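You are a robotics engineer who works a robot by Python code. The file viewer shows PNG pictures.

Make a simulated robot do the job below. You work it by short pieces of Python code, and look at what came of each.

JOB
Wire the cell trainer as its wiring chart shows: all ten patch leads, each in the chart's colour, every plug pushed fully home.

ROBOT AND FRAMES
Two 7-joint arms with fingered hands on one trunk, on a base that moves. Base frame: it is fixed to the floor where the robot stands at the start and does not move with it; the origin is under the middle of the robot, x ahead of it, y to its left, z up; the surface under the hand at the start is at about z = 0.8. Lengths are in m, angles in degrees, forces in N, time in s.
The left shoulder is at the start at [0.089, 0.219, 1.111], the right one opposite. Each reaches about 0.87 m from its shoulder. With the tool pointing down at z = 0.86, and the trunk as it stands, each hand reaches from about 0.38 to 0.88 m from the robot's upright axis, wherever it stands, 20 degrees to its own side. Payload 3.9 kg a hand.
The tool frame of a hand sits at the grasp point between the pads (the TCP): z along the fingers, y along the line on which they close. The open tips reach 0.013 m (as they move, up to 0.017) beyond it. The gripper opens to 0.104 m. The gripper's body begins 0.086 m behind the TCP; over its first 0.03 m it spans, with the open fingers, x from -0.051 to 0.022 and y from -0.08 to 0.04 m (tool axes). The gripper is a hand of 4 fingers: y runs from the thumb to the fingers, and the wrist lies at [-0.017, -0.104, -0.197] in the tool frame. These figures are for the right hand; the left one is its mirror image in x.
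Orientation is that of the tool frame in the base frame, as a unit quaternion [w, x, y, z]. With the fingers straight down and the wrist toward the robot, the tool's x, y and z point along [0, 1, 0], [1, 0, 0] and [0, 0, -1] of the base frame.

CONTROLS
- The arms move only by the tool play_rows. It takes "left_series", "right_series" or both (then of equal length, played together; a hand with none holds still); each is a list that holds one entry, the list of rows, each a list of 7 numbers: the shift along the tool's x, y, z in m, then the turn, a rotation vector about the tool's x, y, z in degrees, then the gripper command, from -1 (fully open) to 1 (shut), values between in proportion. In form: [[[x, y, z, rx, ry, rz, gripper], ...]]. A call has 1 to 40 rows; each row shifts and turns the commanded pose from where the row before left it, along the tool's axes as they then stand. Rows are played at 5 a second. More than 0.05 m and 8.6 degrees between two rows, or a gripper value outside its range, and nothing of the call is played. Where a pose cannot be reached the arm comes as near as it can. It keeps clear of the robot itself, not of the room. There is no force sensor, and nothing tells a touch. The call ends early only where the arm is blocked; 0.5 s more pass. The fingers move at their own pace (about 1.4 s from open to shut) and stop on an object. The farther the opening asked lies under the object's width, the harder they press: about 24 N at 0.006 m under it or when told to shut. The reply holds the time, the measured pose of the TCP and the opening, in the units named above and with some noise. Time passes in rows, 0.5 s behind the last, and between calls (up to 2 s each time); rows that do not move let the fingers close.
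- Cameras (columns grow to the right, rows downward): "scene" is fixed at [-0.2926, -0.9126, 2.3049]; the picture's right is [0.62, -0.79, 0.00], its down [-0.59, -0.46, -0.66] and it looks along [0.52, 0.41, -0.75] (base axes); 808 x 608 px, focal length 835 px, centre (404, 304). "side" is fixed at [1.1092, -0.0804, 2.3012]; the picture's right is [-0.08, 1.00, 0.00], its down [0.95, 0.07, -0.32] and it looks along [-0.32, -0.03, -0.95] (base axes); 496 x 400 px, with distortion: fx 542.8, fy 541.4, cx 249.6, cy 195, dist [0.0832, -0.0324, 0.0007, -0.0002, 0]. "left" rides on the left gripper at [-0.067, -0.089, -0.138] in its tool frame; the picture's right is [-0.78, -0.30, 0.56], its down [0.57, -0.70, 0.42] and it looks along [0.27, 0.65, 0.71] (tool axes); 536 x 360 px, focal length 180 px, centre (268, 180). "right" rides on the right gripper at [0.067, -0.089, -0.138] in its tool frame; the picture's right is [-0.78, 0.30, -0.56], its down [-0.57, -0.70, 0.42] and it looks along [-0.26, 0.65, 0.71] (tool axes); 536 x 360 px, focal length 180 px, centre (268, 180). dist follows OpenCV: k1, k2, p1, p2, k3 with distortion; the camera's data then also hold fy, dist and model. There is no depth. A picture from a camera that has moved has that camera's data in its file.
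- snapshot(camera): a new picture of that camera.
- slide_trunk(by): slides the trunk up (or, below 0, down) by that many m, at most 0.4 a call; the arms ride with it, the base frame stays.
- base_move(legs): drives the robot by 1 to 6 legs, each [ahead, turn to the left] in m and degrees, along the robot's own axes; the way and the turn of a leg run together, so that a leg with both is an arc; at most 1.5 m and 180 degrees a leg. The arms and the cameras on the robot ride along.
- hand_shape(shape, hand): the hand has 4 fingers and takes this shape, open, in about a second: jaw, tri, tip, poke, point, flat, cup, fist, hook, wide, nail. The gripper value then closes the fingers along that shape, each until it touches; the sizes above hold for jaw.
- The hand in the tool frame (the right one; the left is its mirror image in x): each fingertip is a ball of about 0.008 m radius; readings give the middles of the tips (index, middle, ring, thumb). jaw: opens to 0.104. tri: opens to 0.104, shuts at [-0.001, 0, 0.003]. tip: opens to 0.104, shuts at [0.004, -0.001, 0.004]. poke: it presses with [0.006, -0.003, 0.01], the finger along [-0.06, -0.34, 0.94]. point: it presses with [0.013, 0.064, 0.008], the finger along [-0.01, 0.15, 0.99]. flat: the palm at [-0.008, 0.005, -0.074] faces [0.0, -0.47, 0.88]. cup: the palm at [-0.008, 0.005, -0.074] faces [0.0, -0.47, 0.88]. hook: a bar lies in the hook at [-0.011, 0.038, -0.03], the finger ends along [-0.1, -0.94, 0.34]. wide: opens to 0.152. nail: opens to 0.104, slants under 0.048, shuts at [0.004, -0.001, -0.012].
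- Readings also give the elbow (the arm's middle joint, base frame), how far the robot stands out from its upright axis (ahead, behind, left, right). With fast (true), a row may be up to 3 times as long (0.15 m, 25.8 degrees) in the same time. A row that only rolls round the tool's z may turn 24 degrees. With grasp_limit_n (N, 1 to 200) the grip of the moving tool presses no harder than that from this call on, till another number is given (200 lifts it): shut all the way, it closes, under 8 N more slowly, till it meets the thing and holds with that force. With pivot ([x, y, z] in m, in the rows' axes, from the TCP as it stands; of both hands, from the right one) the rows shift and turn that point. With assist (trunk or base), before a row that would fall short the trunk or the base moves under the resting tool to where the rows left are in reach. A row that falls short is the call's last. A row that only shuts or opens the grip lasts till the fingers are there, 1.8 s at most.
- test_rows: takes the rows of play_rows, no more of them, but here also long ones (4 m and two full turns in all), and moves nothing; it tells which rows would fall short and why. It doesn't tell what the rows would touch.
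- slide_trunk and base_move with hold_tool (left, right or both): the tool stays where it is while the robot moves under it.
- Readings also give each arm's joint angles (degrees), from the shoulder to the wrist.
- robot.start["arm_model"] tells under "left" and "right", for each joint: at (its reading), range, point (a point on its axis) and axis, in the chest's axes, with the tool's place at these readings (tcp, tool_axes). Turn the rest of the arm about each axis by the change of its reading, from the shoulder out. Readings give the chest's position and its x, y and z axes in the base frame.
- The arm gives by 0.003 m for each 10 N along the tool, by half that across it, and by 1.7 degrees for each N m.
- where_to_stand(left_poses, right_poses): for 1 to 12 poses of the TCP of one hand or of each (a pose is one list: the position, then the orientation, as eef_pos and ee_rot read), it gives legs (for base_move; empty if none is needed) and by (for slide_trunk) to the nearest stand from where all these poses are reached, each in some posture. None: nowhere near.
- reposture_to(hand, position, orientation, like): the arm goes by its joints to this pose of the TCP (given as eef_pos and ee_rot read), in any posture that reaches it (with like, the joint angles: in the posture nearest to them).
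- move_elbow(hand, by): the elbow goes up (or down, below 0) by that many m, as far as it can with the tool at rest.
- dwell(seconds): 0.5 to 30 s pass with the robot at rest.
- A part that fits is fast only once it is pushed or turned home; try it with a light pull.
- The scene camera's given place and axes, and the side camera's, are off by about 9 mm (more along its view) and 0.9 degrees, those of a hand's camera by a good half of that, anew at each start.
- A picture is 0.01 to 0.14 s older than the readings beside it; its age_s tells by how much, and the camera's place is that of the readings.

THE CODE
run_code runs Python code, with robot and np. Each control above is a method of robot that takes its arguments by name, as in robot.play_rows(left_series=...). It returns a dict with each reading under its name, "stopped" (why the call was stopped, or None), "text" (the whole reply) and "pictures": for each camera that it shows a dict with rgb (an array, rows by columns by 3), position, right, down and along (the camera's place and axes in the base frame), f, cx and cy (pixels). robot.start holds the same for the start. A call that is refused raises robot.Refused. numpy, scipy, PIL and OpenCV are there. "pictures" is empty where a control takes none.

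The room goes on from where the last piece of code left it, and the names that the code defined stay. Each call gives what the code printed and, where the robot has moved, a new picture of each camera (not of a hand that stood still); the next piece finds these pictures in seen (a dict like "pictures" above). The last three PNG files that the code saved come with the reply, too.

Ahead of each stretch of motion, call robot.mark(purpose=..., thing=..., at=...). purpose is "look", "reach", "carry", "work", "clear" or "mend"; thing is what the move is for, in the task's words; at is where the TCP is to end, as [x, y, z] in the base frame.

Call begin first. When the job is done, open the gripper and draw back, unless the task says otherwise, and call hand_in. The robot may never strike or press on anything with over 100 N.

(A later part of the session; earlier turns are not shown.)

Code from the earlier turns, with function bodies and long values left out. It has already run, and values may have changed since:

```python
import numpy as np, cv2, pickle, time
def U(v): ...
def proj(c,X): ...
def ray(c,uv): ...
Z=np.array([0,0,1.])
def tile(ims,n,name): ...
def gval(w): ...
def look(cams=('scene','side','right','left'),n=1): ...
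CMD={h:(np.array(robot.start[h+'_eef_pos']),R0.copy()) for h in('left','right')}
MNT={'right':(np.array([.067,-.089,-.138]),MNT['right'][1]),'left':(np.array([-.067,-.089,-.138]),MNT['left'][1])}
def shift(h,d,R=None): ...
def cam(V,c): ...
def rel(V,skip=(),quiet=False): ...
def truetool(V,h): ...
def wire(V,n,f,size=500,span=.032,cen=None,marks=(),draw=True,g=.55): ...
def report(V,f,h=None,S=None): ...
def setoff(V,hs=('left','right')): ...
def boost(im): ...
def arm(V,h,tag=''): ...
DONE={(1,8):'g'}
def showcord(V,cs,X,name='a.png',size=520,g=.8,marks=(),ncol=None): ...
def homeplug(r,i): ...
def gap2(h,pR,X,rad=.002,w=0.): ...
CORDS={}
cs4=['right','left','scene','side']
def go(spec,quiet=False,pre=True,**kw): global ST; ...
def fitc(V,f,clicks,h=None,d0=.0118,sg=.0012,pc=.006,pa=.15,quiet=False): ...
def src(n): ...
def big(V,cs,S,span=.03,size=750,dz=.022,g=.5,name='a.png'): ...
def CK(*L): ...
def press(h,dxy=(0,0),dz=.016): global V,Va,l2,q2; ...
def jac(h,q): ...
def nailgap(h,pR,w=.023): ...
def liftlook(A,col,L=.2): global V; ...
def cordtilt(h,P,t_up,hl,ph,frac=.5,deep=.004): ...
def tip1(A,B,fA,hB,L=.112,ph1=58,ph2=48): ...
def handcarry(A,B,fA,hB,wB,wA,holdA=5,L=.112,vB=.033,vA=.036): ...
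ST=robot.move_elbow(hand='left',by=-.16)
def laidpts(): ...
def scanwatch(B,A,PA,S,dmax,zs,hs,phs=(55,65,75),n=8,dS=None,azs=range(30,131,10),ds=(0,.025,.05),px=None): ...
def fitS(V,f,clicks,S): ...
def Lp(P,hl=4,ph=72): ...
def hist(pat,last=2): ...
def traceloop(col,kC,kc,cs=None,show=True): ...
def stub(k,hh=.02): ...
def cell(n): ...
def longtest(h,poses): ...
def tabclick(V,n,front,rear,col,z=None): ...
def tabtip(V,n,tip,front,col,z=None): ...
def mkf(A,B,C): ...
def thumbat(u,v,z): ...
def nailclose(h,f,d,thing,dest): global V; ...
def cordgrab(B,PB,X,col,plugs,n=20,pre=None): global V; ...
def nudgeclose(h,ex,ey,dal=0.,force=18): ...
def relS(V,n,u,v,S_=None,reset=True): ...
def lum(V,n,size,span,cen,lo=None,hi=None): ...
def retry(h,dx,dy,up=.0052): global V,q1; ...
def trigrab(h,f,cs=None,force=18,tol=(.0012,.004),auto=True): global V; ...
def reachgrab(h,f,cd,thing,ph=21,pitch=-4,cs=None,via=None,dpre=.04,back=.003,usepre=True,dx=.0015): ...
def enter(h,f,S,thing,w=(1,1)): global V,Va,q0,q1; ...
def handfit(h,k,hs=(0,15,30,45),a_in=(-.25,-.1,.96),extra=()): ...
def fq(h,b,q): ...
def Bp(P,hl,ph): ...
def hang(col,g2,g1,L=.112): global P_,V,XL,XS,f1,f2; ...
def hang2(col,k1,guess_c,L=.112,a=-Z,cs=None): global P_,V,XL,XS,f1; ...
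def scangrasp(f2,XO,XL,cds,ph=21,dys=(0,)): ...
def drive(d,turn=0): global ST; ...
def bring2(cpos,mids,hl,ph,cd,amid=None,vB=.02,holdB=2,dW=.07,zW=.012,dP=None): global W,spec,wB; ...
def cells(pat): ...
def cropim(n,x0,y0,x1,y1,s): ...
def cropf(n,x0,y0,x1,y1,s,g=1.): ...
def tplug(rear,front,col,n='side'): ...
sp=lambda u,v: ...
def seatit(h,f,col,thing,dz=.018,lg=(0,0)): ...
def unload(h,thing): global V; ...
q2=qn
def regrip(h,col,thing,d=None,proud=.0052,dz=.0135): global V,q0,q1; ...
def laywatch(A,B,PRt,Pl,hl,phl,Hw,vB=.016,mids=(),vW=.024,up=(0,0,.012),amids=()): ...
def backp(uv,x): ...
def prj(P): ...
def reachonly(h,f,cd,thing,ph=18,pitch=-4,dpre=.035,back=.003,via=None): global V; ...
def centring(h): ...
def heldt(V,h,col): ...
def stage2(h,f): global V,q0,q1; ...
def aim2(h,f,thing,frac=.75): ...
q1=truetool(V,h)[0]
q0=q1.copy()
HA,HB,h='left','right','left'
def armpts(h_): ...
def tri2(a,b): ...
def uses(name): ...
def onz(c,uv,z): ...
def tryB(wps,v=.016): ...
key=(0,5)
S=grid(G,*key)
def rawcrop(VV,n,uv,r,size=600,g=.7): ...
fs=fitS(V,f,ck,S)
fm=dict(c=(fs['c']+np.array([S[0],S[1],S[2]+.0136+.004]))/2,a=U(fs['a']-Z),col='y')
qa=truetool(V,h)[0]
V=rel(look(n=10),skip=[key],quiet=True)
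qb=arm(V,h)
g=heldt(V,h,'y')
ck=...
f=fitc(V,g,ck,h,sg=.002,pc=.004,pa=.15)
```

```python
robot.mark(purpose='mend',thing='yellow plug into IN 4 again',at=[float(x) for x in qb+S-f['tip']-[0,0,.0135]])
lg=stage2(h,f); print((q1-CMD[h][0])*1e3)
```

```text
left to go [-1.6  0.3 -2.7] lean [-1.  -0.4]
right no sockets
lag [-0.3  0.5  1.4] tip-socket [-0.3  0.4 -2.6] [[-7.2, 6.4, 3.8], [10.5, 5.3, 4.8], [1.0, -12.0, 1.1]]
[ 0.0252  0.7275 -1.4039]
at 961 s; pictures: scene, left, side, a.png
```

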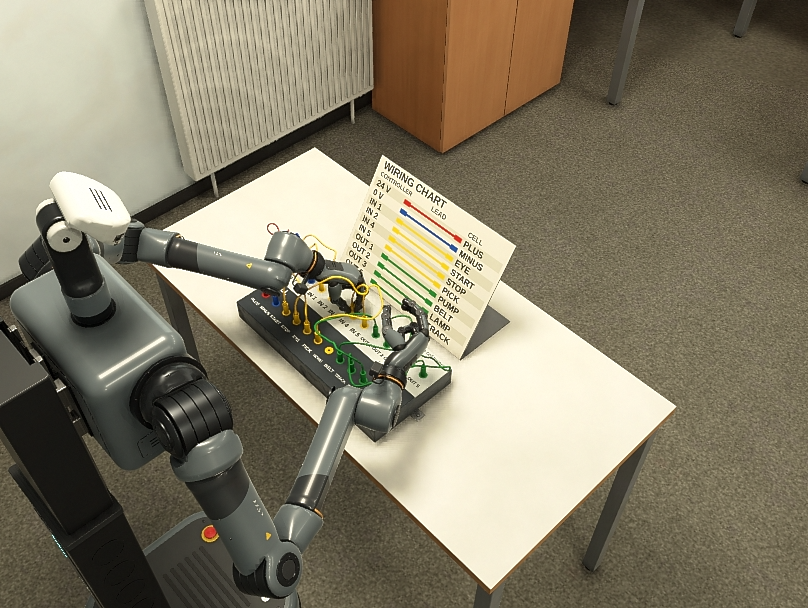

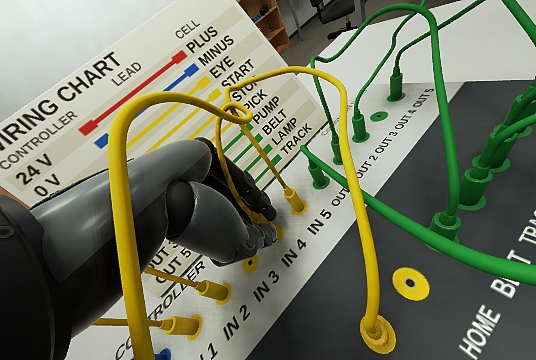

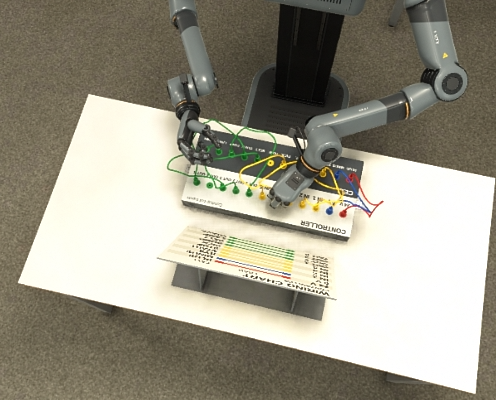

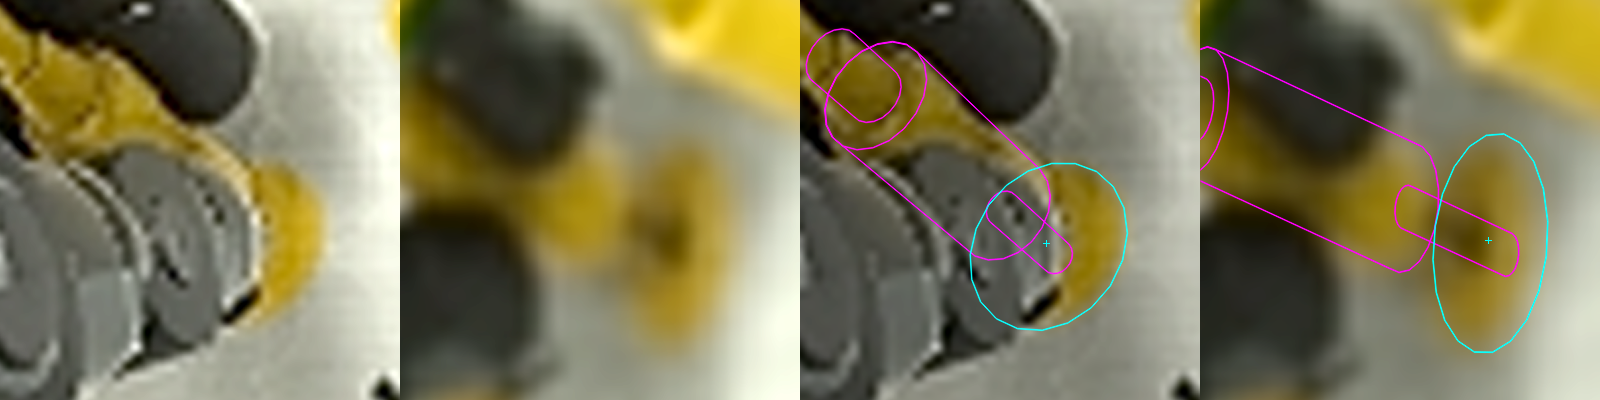

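```python
press(h,f['a'][:2]*.014-np.array(lg[:2])*.0008,.0195); ex=S[2]+.0136+(q0[2]-f['c'][2]); print('stop - expected mm',round((q2[2]-ex)*1e3,1))
V=rel(look(n=10),skip=[key],quiet=True); Va=V
tile([boost(wire(V,n_,homeplug(*key),600,.022,cen=S+[0,0,.014],g=.7,marks=[S],draw=d)) for d in(False,True) for n_ in('left','right')],2,'b.png')
```

```text
right no sockets
pressed: moved [ -0.6  -1.4 -11.7] tcp z 0.8721 true-cmd [-0.6 -0.2  6.4] tips [[-7.0, 5.0, 3.8], [11.0, 7.4, 2.7], [1.0, -12.0, 1.1]]
stop - expected mm -0.9
right no sockets
at 963 s; pictures: scene, left, side, b.png
```

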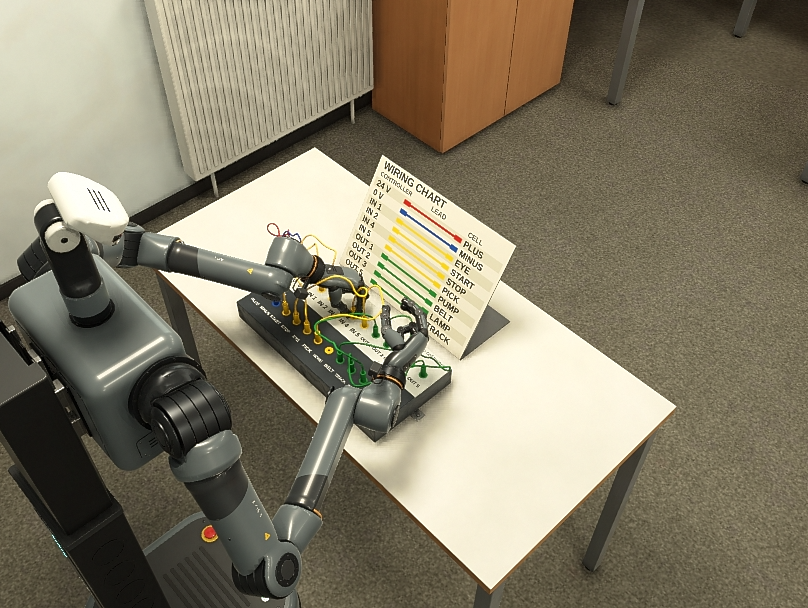

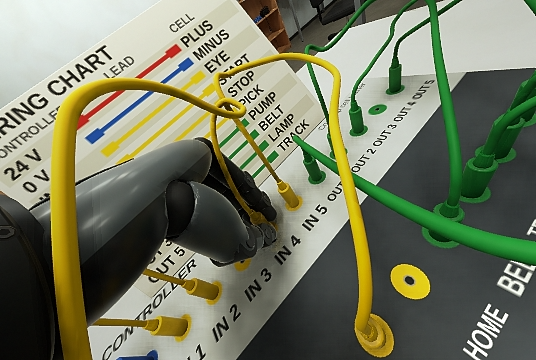

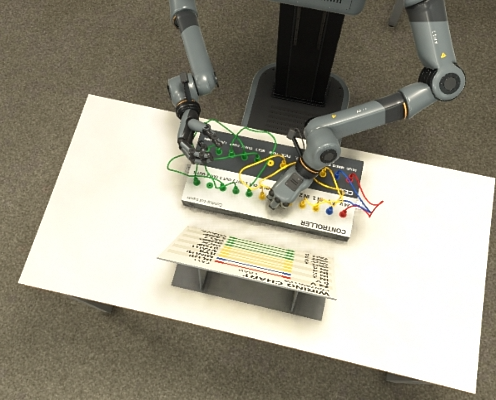

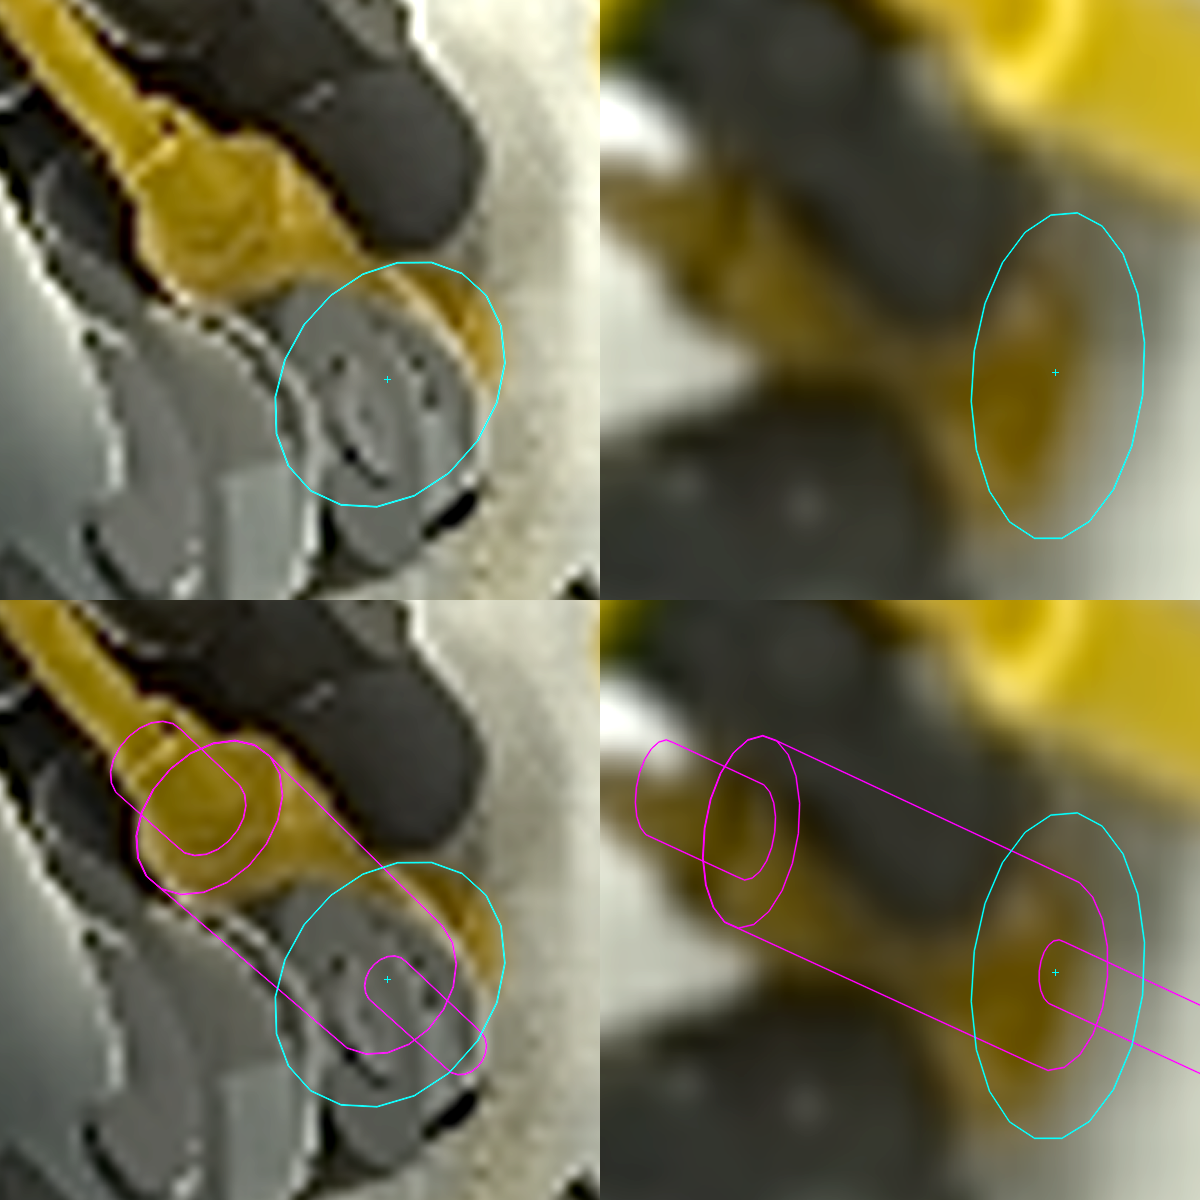

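```python
print('reading-true',((np.array(ST[h+'_eef_pos'])-q2)*1e3).round(1))
robot.mark(purpose='work',thing='light pull on the yellow plug in IN 4',at=[float(x) for x in q2+[0,0,.002]])
go({h:dict(wps=[shift(h,[0,0,q2[2]+.0040-CMD[h][0][2]])],v=.004,ramp=1)},quiet=True)
V=rel(look(n=1),skip=[key],quiet=True); V=rel(look(n=10),skip=[key],quiet=True); q3=truetool(V,h)[0]
print('rose',((q3-q2)*1e3).round(1),'true-cmd',((q3-CMD[h][0])*1e3).round(1),'reading-cmd',((np.array(ST[h+'_eef_pos'])-CMD[h][0])*1e3).round(1),np.round(np.array(ST[h+'_fingertips'])[[0,1,3]]*1e3,1).tolist())
tile([boost(wire(X,'left',homeplug(*key),600,.022,cen=S+[0,0,.014],g=.7,marks=[S],draw=d)) for d in(False,True) for X in(Va,V)],2,'b.png')
```

```text
reading-true [-0.4  1.3  0.4]
right no sockets
right no sockets
rose [0.1 0.5 0.8] true-cmd [-0.5  0.4 -3.2] reading-cmd [-1.1  0.4 -2.1] [[-7.4, 6.0, 3.7], [10.5, 6.8, 3.6], [1.0, -12.0, 1.1]]
at 964 s; pictures: scene, side, b.png
```

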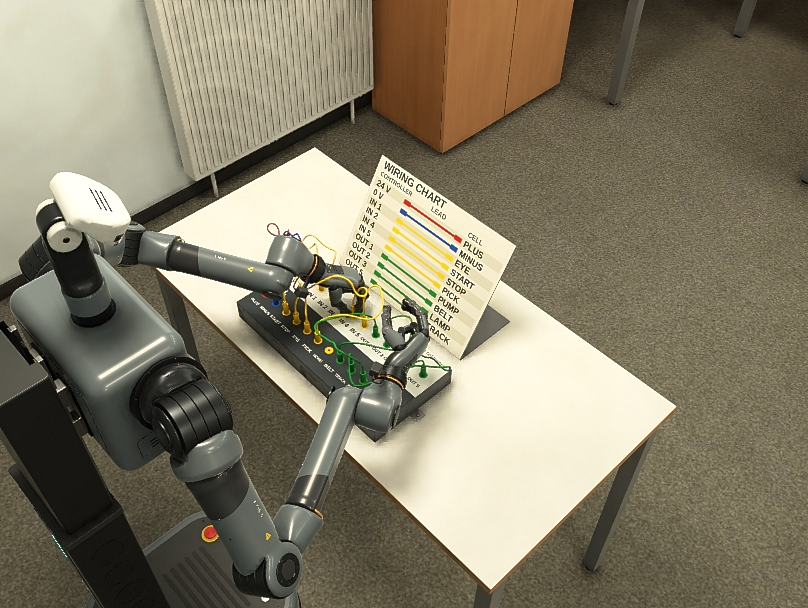

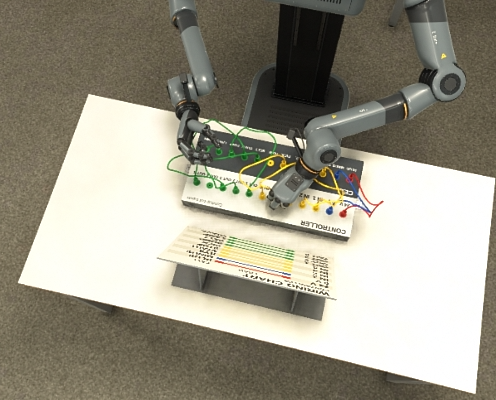

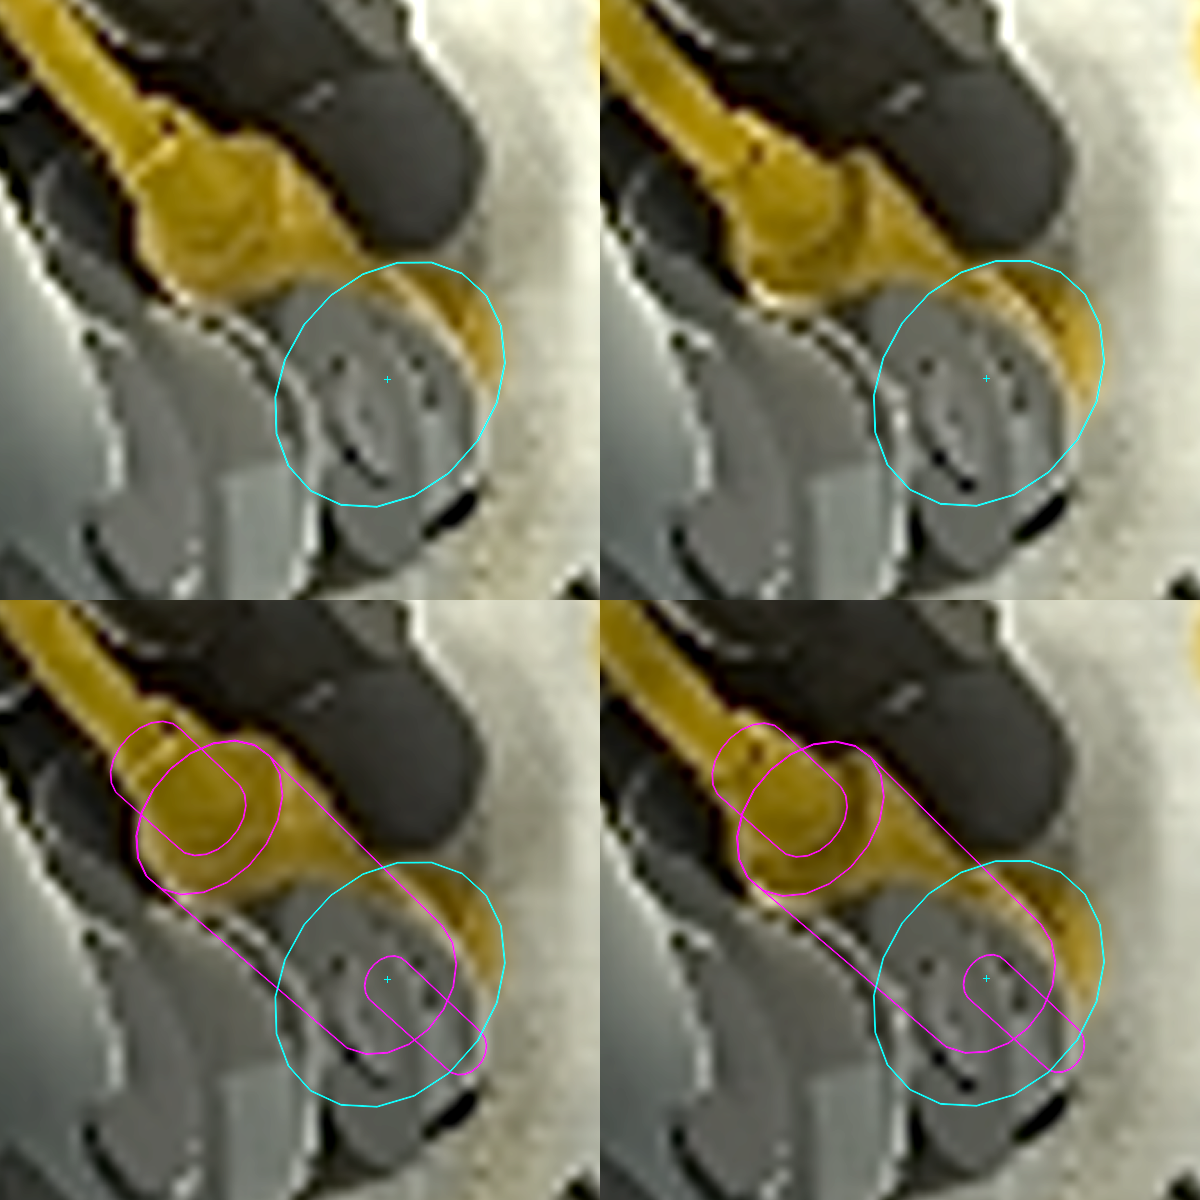

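```python
q3a=q3.copy()
go({h:dict(wps=[shift(h,[0,0,.001])],n=1)},quiet=True)
V=rel(look(n=1),skip=[key],quiet=True); V=rel(look(n=10),skip=[key],quiet=True); q3=truetool(V,h)[0]
print('rose',((q3-q3a)*1e3).round(2),'total',((q3-q2)*1e3).round(1),'true-cmd',((q3-CMD[h][0])*1e3).round(1),'reading-cmd',((np.array(ST[h+'_eef_pos'])-CMD[h][0])*1e3).round(1),np.round(np.array(ST[h+'_fingertips'])[[0,1,3]]*1e3,1).tolist())
tile([boost(wire(V,'left',homeplug(*key),600,.022,cen=S+[0,0,.014],g=.7,marks=[S],draw=d)) for d in(False,True)],2,'b.png')
```

```text
right no sockets
right no sockets
rose [ 0.12 -0.02  0.29] total [0.2 0.5 1.1] true-cmd [-0.4  0.4 -3.9] reading-cmd [-1.   0.4 -2.8] [[-7.4, 6.0, 3.7], [10.5, 6.8, 3.6], [1.0, -12.0, 1.1]]
at 964 s; pictures: scene, side, b.png
```

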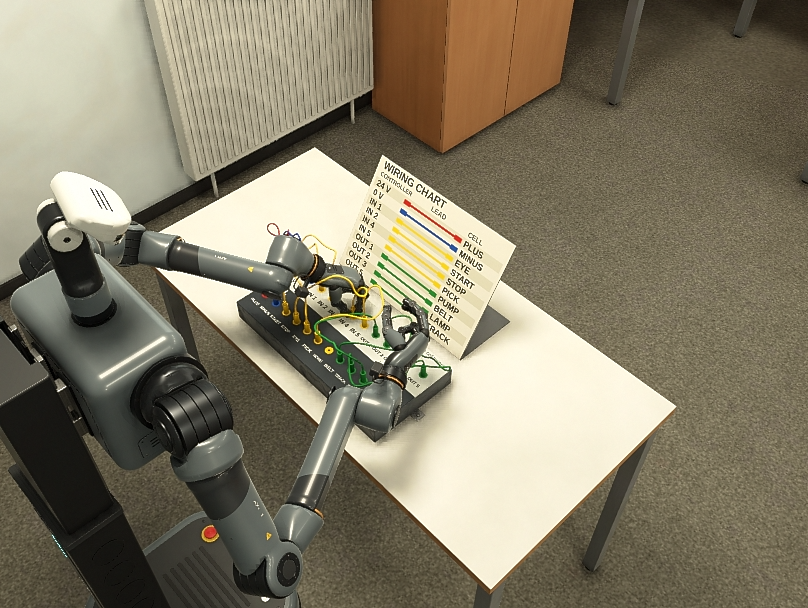

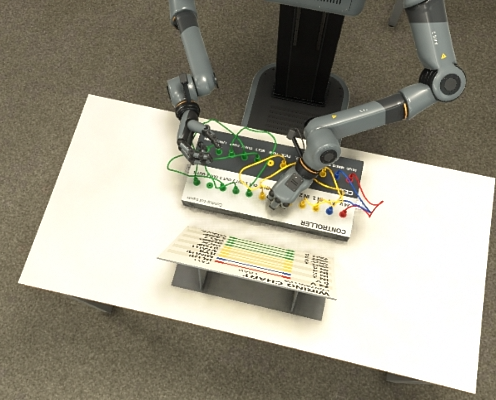

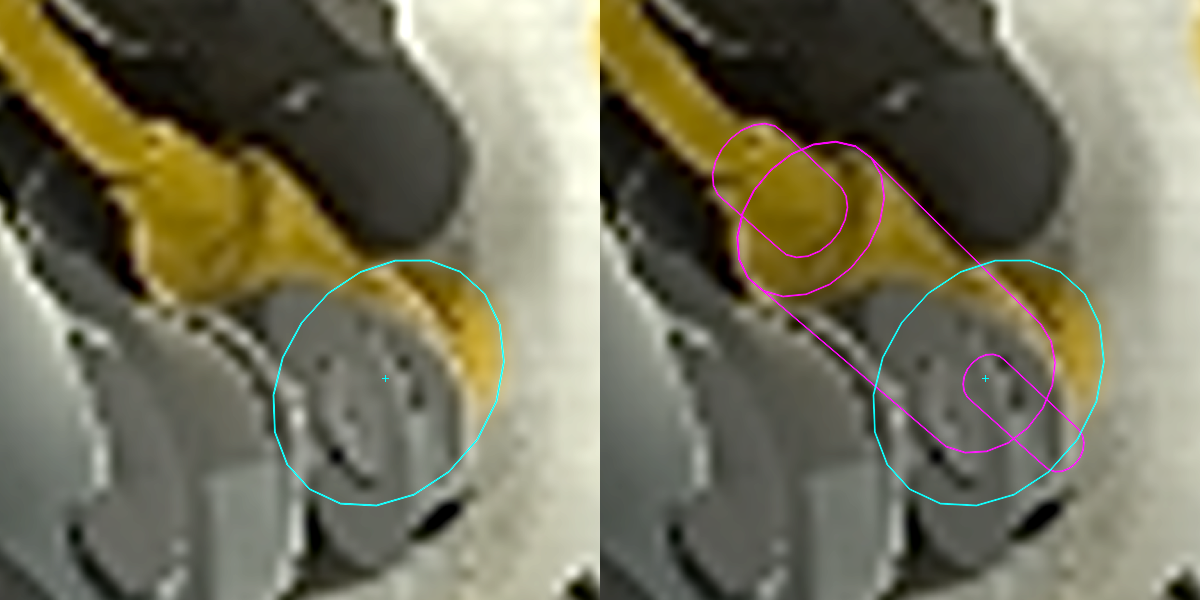

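```python
robot.mark(purpose='clear',thing='yellow plug in IN 4',at=[float(x) for x in q3+[0,0,.002]])
go({h:dict(wps=[shift(h,[0,0,0.])],g=gval(.026),gr=(0,1e-3),n=2)},quiet=True); DONE[key]='y'
V=rel(look(n=1),skip=[key],quiet=True); V=rel(look(n=12),skip=[key],quiet=True); arm(V,h); setoff(V)
big(V,['left','right'],S,span=.022,dz=.014,g=.7)
tile([boost(wire(V,n_,homeplug(*key),600,.022,cen=S+[0,0,.014],g=.7,marks=[S])) for n_ in('left','right')],2,'b.png'); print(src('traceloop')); print(len(DONE))
```

```text
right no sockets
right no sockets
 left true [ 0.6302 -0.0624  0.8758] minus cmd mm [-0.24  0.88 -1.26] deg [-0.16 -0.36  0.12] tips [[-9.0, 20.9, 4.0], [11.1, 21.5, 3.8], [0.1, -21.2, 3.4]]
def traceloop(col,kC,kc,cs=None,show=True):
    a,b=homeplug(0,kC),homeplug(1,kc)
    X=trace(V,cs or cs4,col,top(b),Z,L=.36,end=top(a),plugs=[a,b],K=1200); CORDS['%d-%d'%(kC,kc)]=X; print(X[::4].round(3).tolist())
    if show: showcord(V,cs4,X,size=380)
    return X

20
at 965 s; pictures: scene, left, side, a.png, b.png
```

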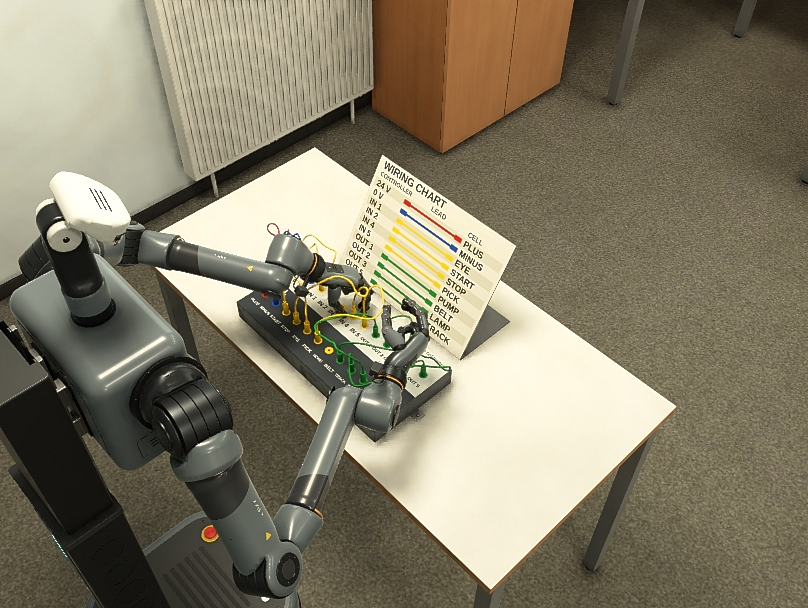

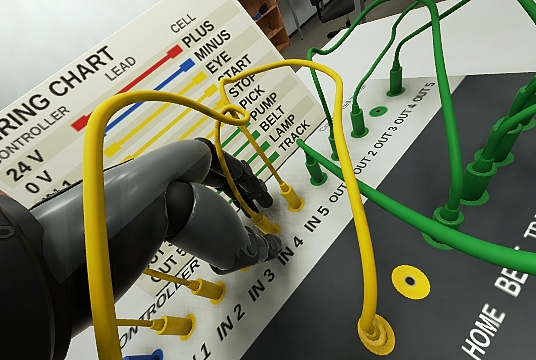

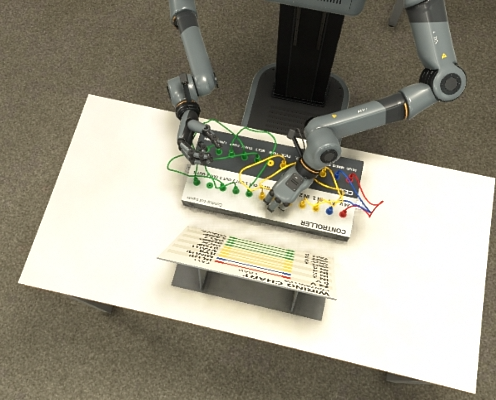

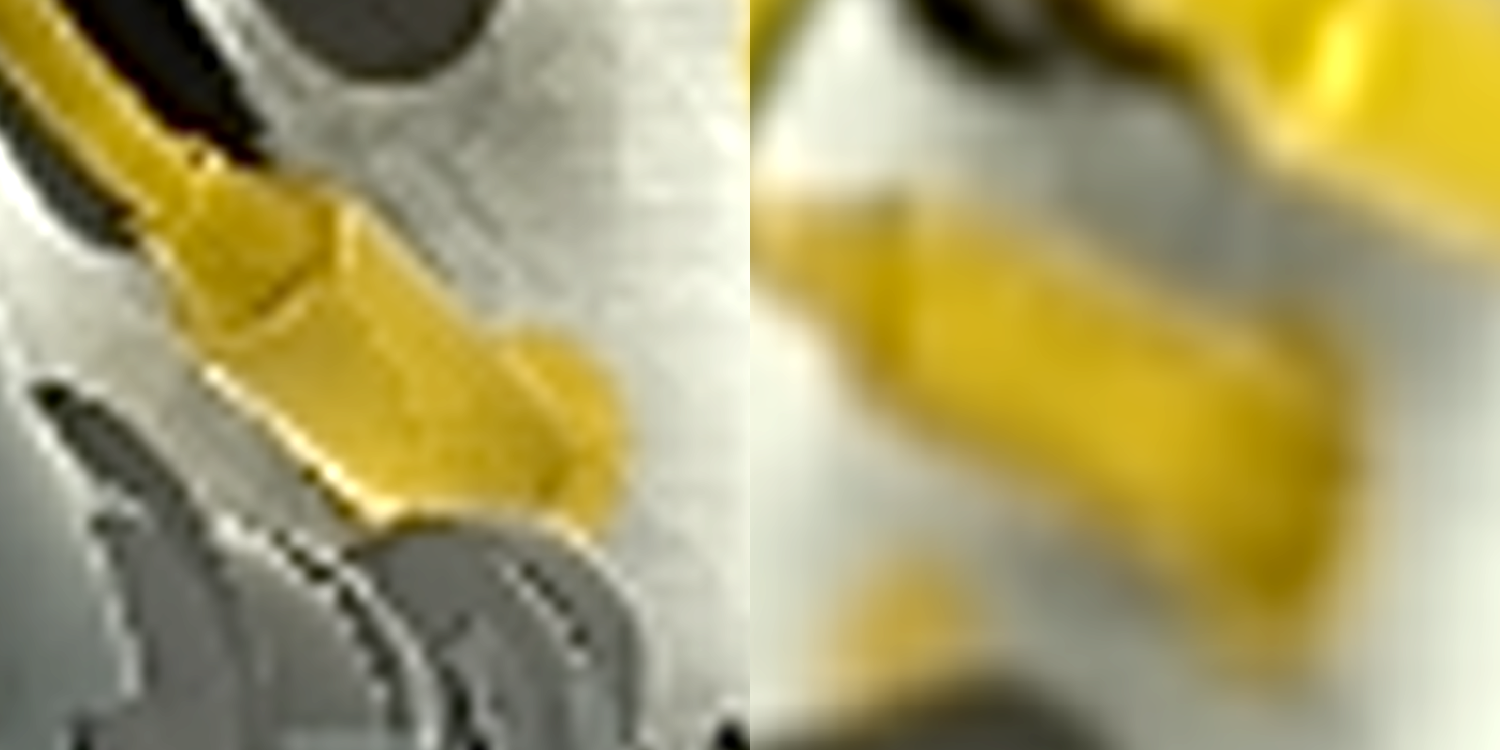

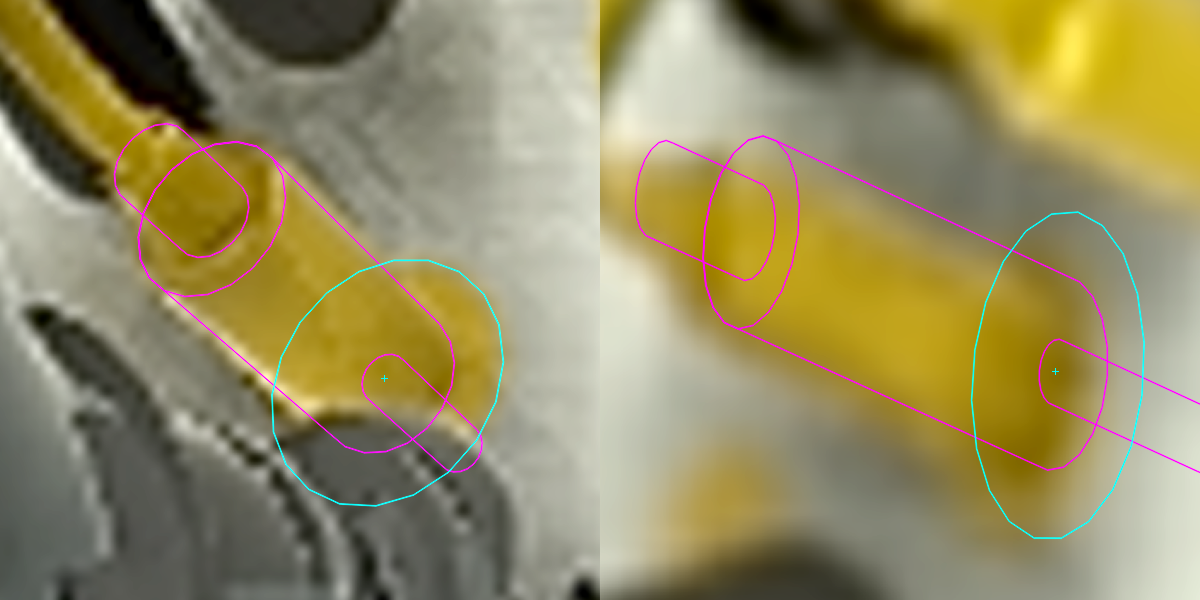

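```python
X53=traceloop('y',5,3,cs=['left','right','scene','side'],show=False); print(X53[::2].round(3).tolist())
showcord(V,cs4,X53,size=560,ncol=2)
print(gap2('left',CMD['left'],X53,.002,.026),CMD['left'][0],CMD['left'][0]+CMD['left'][1]@MNT['left'][0]); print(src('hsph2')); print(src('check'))
```

```text
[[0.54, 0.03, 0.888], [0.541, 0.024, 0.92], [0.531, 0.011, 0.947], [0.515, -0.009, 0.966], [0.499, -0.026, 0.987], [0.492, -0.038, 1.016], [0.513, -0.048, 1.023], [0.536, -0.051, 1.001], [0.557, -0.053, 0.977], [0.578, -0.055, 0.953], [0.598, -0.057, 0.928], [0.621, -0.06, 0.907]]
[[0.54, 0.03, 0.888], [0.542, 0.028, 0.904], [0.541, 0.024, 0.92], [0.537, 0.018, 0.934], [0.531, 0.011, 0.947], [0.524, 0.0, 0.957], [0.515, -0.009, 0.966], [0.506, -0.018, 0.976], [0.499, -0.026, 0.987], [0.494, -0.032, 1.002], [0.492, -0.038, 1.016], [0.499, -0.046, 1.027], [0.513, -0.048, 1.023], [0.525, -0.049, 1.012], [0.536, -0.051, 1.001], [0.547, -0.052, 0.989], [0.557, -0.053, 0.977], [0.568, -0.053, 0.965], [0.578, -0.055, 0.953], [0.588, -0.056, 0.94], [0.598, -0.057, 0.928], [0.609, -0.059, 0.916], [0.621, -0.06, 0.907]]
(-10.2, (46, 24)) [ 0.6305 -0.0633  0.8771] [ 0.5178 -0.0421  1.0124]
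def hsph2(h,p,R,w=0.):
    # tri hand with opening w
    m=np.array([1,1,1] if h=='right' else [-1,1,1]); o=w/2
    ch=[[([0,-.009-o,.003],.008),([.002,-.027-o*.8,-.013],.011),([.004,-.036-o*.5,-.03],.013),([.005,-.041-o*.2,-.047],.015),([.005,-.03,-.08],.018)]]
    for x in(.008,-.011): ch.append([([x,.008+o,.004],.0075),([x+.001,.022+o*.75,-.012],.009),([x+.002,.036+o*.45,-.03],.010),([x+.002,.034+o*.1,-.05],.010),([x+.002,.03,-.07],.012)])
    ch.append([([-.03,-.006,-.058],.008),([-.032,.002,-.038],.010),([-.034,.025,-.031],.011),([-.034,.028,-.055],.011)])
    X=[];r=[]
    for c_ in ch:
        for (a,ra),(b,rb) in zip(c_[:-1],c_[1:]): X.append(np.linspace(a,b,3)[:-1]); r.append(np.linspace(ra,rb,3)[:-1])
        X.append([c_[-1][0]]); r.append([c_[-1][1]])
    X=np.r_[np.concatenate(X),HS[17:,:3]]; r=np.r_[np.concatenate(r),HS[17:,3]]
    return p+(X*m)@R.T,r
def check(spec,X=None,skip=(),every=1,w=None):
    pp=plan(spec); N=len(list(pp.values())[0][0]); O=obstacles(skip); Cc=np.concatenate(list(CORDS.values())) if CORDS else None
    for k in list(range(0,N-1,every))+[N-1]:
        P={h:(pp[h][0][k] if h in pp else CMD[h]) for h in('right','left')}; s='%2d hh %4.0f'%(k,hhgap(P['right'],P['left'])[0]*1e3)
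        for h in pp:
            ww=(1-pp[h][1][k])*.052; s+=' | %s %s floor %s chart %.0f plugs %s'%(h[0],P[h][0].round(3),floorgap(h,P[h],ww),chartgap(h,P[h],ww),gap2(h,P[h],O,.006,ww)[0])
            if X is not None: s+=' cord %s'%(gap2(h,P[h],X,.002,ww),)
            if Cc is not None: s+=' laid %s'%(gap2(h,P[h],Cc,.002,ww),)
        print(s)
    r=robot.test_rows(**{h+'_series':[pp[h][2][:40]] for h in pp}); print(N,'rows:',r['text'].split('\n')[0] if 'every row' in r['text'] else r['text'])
at 965 s; pictures: a.png
```

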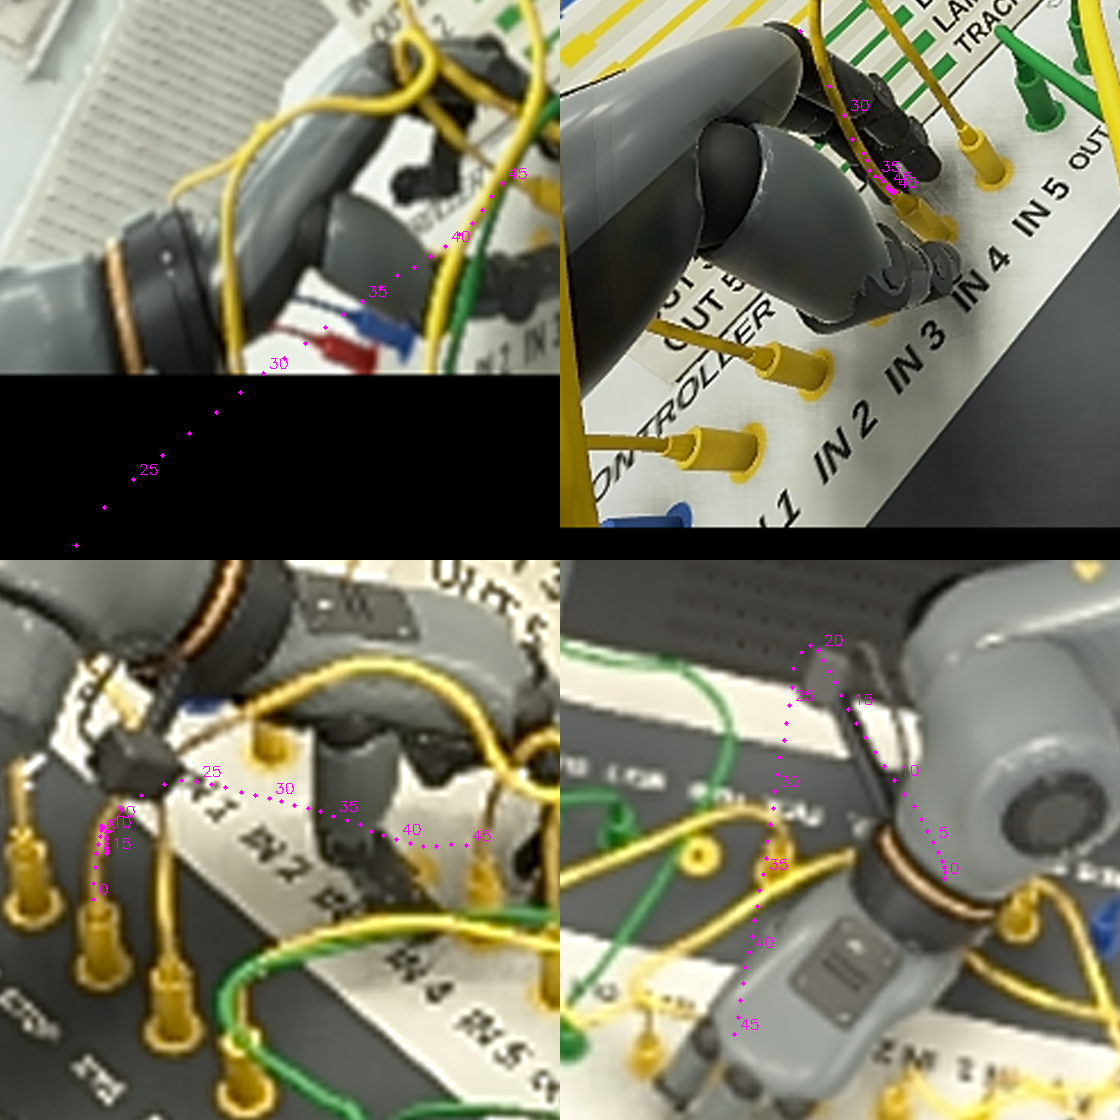

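```python
X53=traceloop('y',5,3,cs=['right','scene','side'],show=False); print(X53[::2].round(3).tolist())
showcord(V,cs4,X53,size=560,ncol=2)
print(gap2('left',CMD['left'],X53,.002,.026)); print(proj(cam(V,'left'),X53[::3]).round().tolist())
```

```text
[[0.54, 0.03, 0.888], [0.542, 0.025, 0.92], [0.535, 0.012, 0.948], [0.523, -0.005, 0.972], [0.506, -0.023, 0.992], [0.483, -0.041, 1.004], [0.481, -0.063, 0.992], [0.505, -0.064, 0.971], [0.528, -0.068, 0.949], [0.554, -0.069, 0.931], [0.581, -0.067, 0.913], [0.606, -0.066, 0.893]]
[[0.54, 0.03, 0.888], [0.542, 0.028, 0.904], [0.542, 0.025, 0.92], [0.54, 0.019, 0.935], [0.535, 0.012, 0.948], [0.529, 0.004, 0.96], [0.523, -0.005, 0.972], [0.516, -0.015, 0.982], [0.506, -0.023, 0.992], [0.495, -0.032, 1.0], [0.483, -0.041, 1.004], [0.475, -0.054, 1.002], [0.481, -0.063, 0.992], [0.493, -0.063, 0.981], [0.505, -0.064, 0.971], [0.517, -0.066, 0.96], [0.528, -0.068, 0.949], [0.541, -0.07, 0.939], [0.554, -0.069, 0.931], [0.568, -0.068, 0.922], [0.581, -0.067, 0.913], [0.594, -0.067, 0.904], [0.606, -0.066, 0.893]]
(6.7, (46, 18))
[[257.0, 495.0], [222.0, 519.0], [188.0, 550.0], [160.0, 635.0], [124.0, 864.0], [566.0, -5875.0], [148.0, -62.0], [77.0, 100.0], [-364.0, 86.0], [885.0, 369.0], [448.0, 254.0], [367.0, 234.0], [323.0, 224.0], [296.0, 221.0], [281.0, 220.0], [272.0, 221.0]]
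at 965 s; pictures: a.png
```

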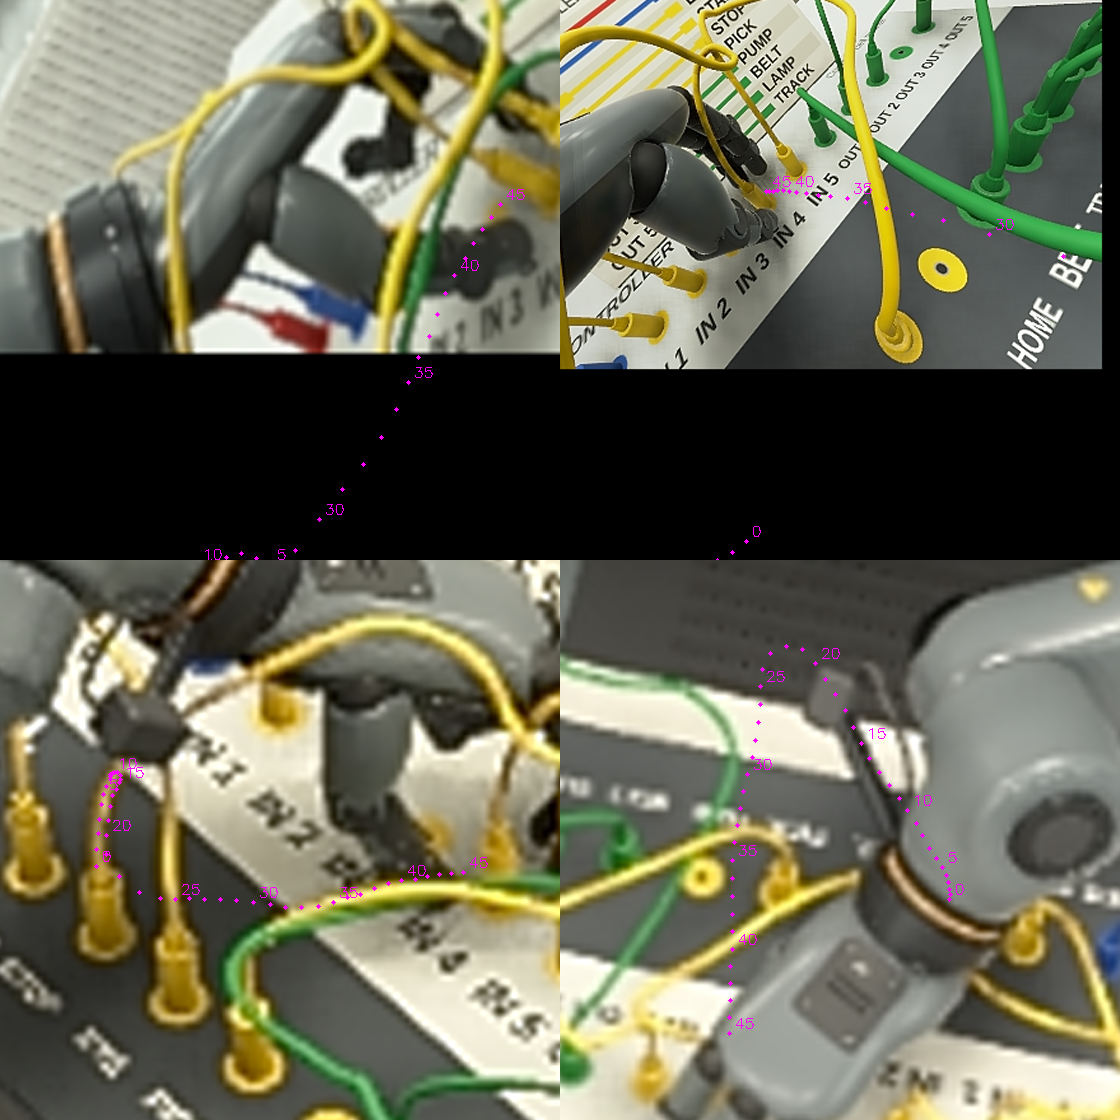

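```python
CORDS.pop('5-3',None)
tile([rawcrop(V,'scene',(330,300),60,size=720,g=.8),rawcrop(V,'side',(295,180),45,size=720,g=.8)],2,'a.png')
tile([rawcrop(V,'right',(275,300),60,size=720,g=.8)],1,'b.png')
```

```text
at 965 s; pictures: a.png, b.png
```

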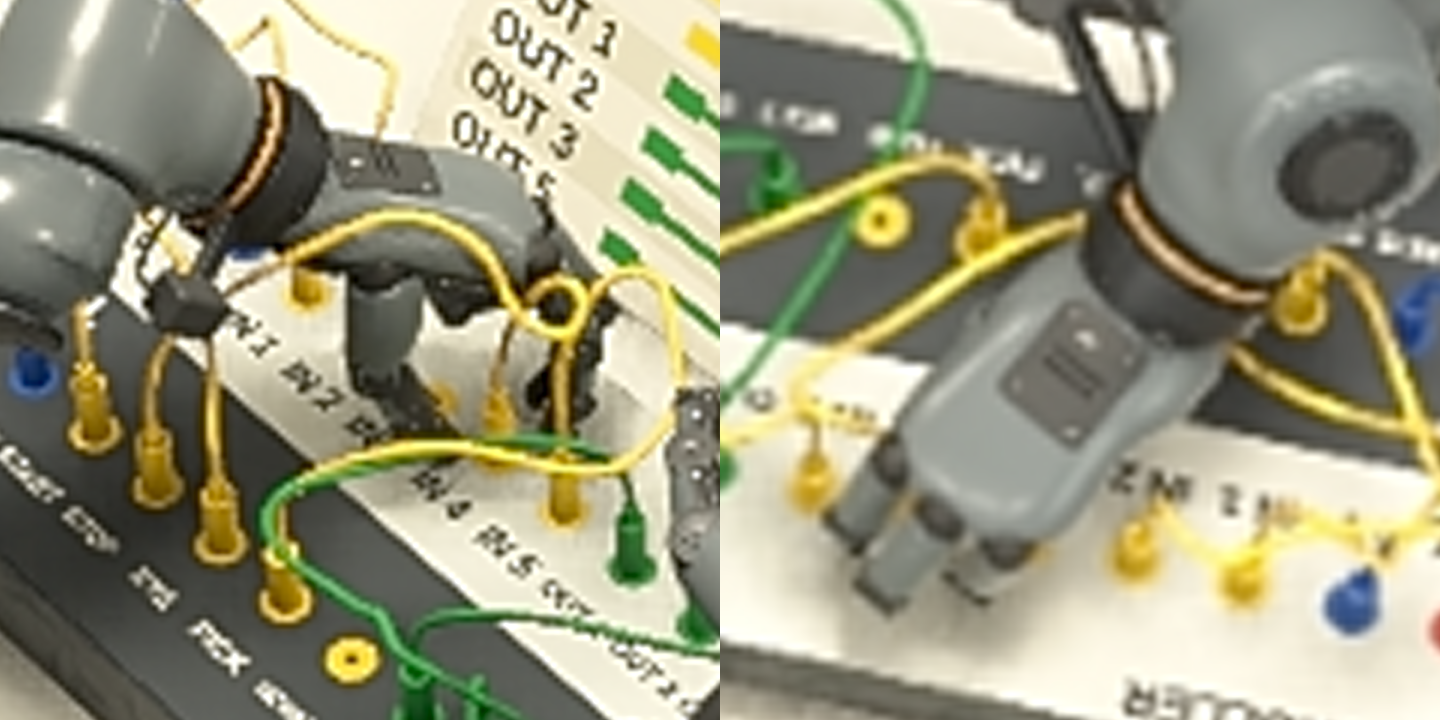

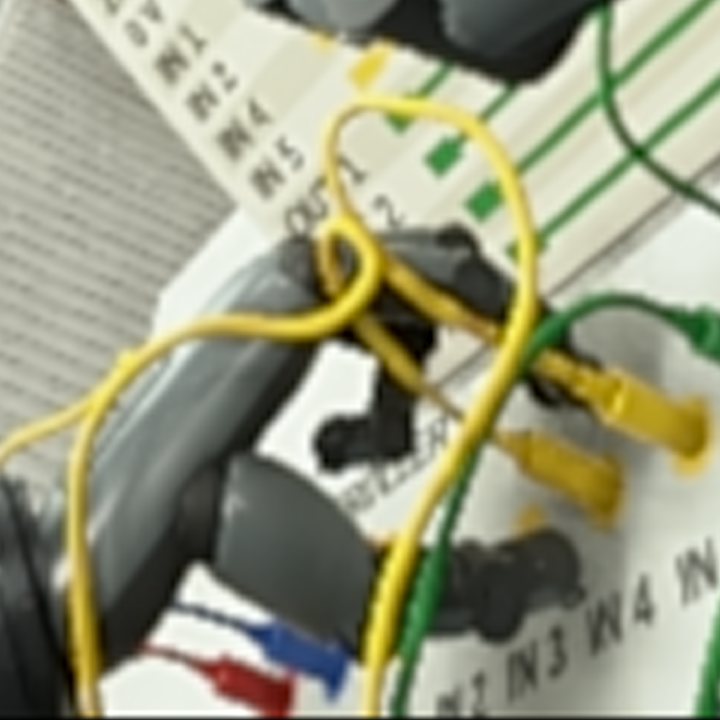

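```python
def dens(P,n=40): 
    P=np.array(P,float); return np.concatenate([np.linspace(a,b,n)[:-1] for a,b in zip(P[:-1],P[1:])]+[P[-1:]])
Lp=[(108,358),(100,270),(95,190),(94,130),(103,108),(125,97),(160,96),(195,105),(220,117),(240,122),(247,115),(238,108),(222,112),(217,135),(218,160),(228,190),(243,210)]
Sp=dens([(152,430),(155,375),(175,335),(228,292),(300,245),(350,222),(400,213),(450,225),(490,260),(515,305),(545,332),(575,325),(583,300),(560,280),(530,295),(510,330),(500,380)])/6+[270,240]
Rp=dens([(92,715),(80,600),(78,470),(100,400),(150,355),(210,328),(270,325),(320,328),(360,300),(372,255),(345,225),(325,245),(335,295),(380,345),(425,390),(500,440)])/6+[215,240]
cl,cs_,cr=cam(V,'left'),cam(V,'scene'),cam(V,'right'); Xm=[]
for uv in Lp:
    d=U(ray(cl,np.array(uv,float))); ts=np.arange(.02,.2,.001); P=cl['t']+ts[:,None]*d
    e1=np.linalg.norm(proj(cs_,P)[:,None]-Sp[None],axis=2).min(1)*2.0; e2=np.linalg.norm(proj(cr,P)[:,None]-Rp[None],axis=2).min(1)*1.2; e2[proj(cr,P)[:,1]>358]=np.minimum(e2[proj(cr,P)[:,1]>358],2)
    k=np.argmin(e1**2+e2**2); Xm.append(P[k]); print(uv,P[k].round(3),round(e1[k],1),round(e2[k],1))
```

```text
(108, 358) [ 0.563 -0.005  0.972] 0.2 2.0
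(100, 270) [ 0.568 -0.021  0.986] 2.9 1.9
(95, 190) [ 0.582 -0.032  0.995] 2.7 3.0
(94, 130) [ 0.595 -0.043  1.005] 0.6 2.4
(103, 108) [ 0.598 -0.05   1.007] 0.0 1.4
(125, 97) [ 0.605 -0.057  1.006] 0.9 0.5
(160, 96) [ 0.611 -0.068  0.999] 0.3 0.4
(195, 105) [ 0.614 -0.079  0.987] 1.0 0.9
(220, 117) [ 0.638 -0.095  0.967] 0.4 0.5
(240, 122) [ 0.619 -0.096  0.963] 0.2 0.4
(247, 115) [ 0.617 -0.102  0.964] 0.6 0.5
(238, 108) [ 0.609 -0.095  0.974] 0.5 0.5
(222, 112) [ 0.635 -0.097  0.969] 0.3 0.1
(217, 135) [ 0.622 -0.08   0.966] 0.5 0.4
(218, 160) [ 0.641 -0.074  0.945] 0.2 1.6
(228, 190) [ 0.64  -0.063  0.922] 1.9 2.0
(243, 210) [ 0.637 -0.059  0.898] 2.1 1.7
at 965 s; pictures: none, as the robot has not moved
```

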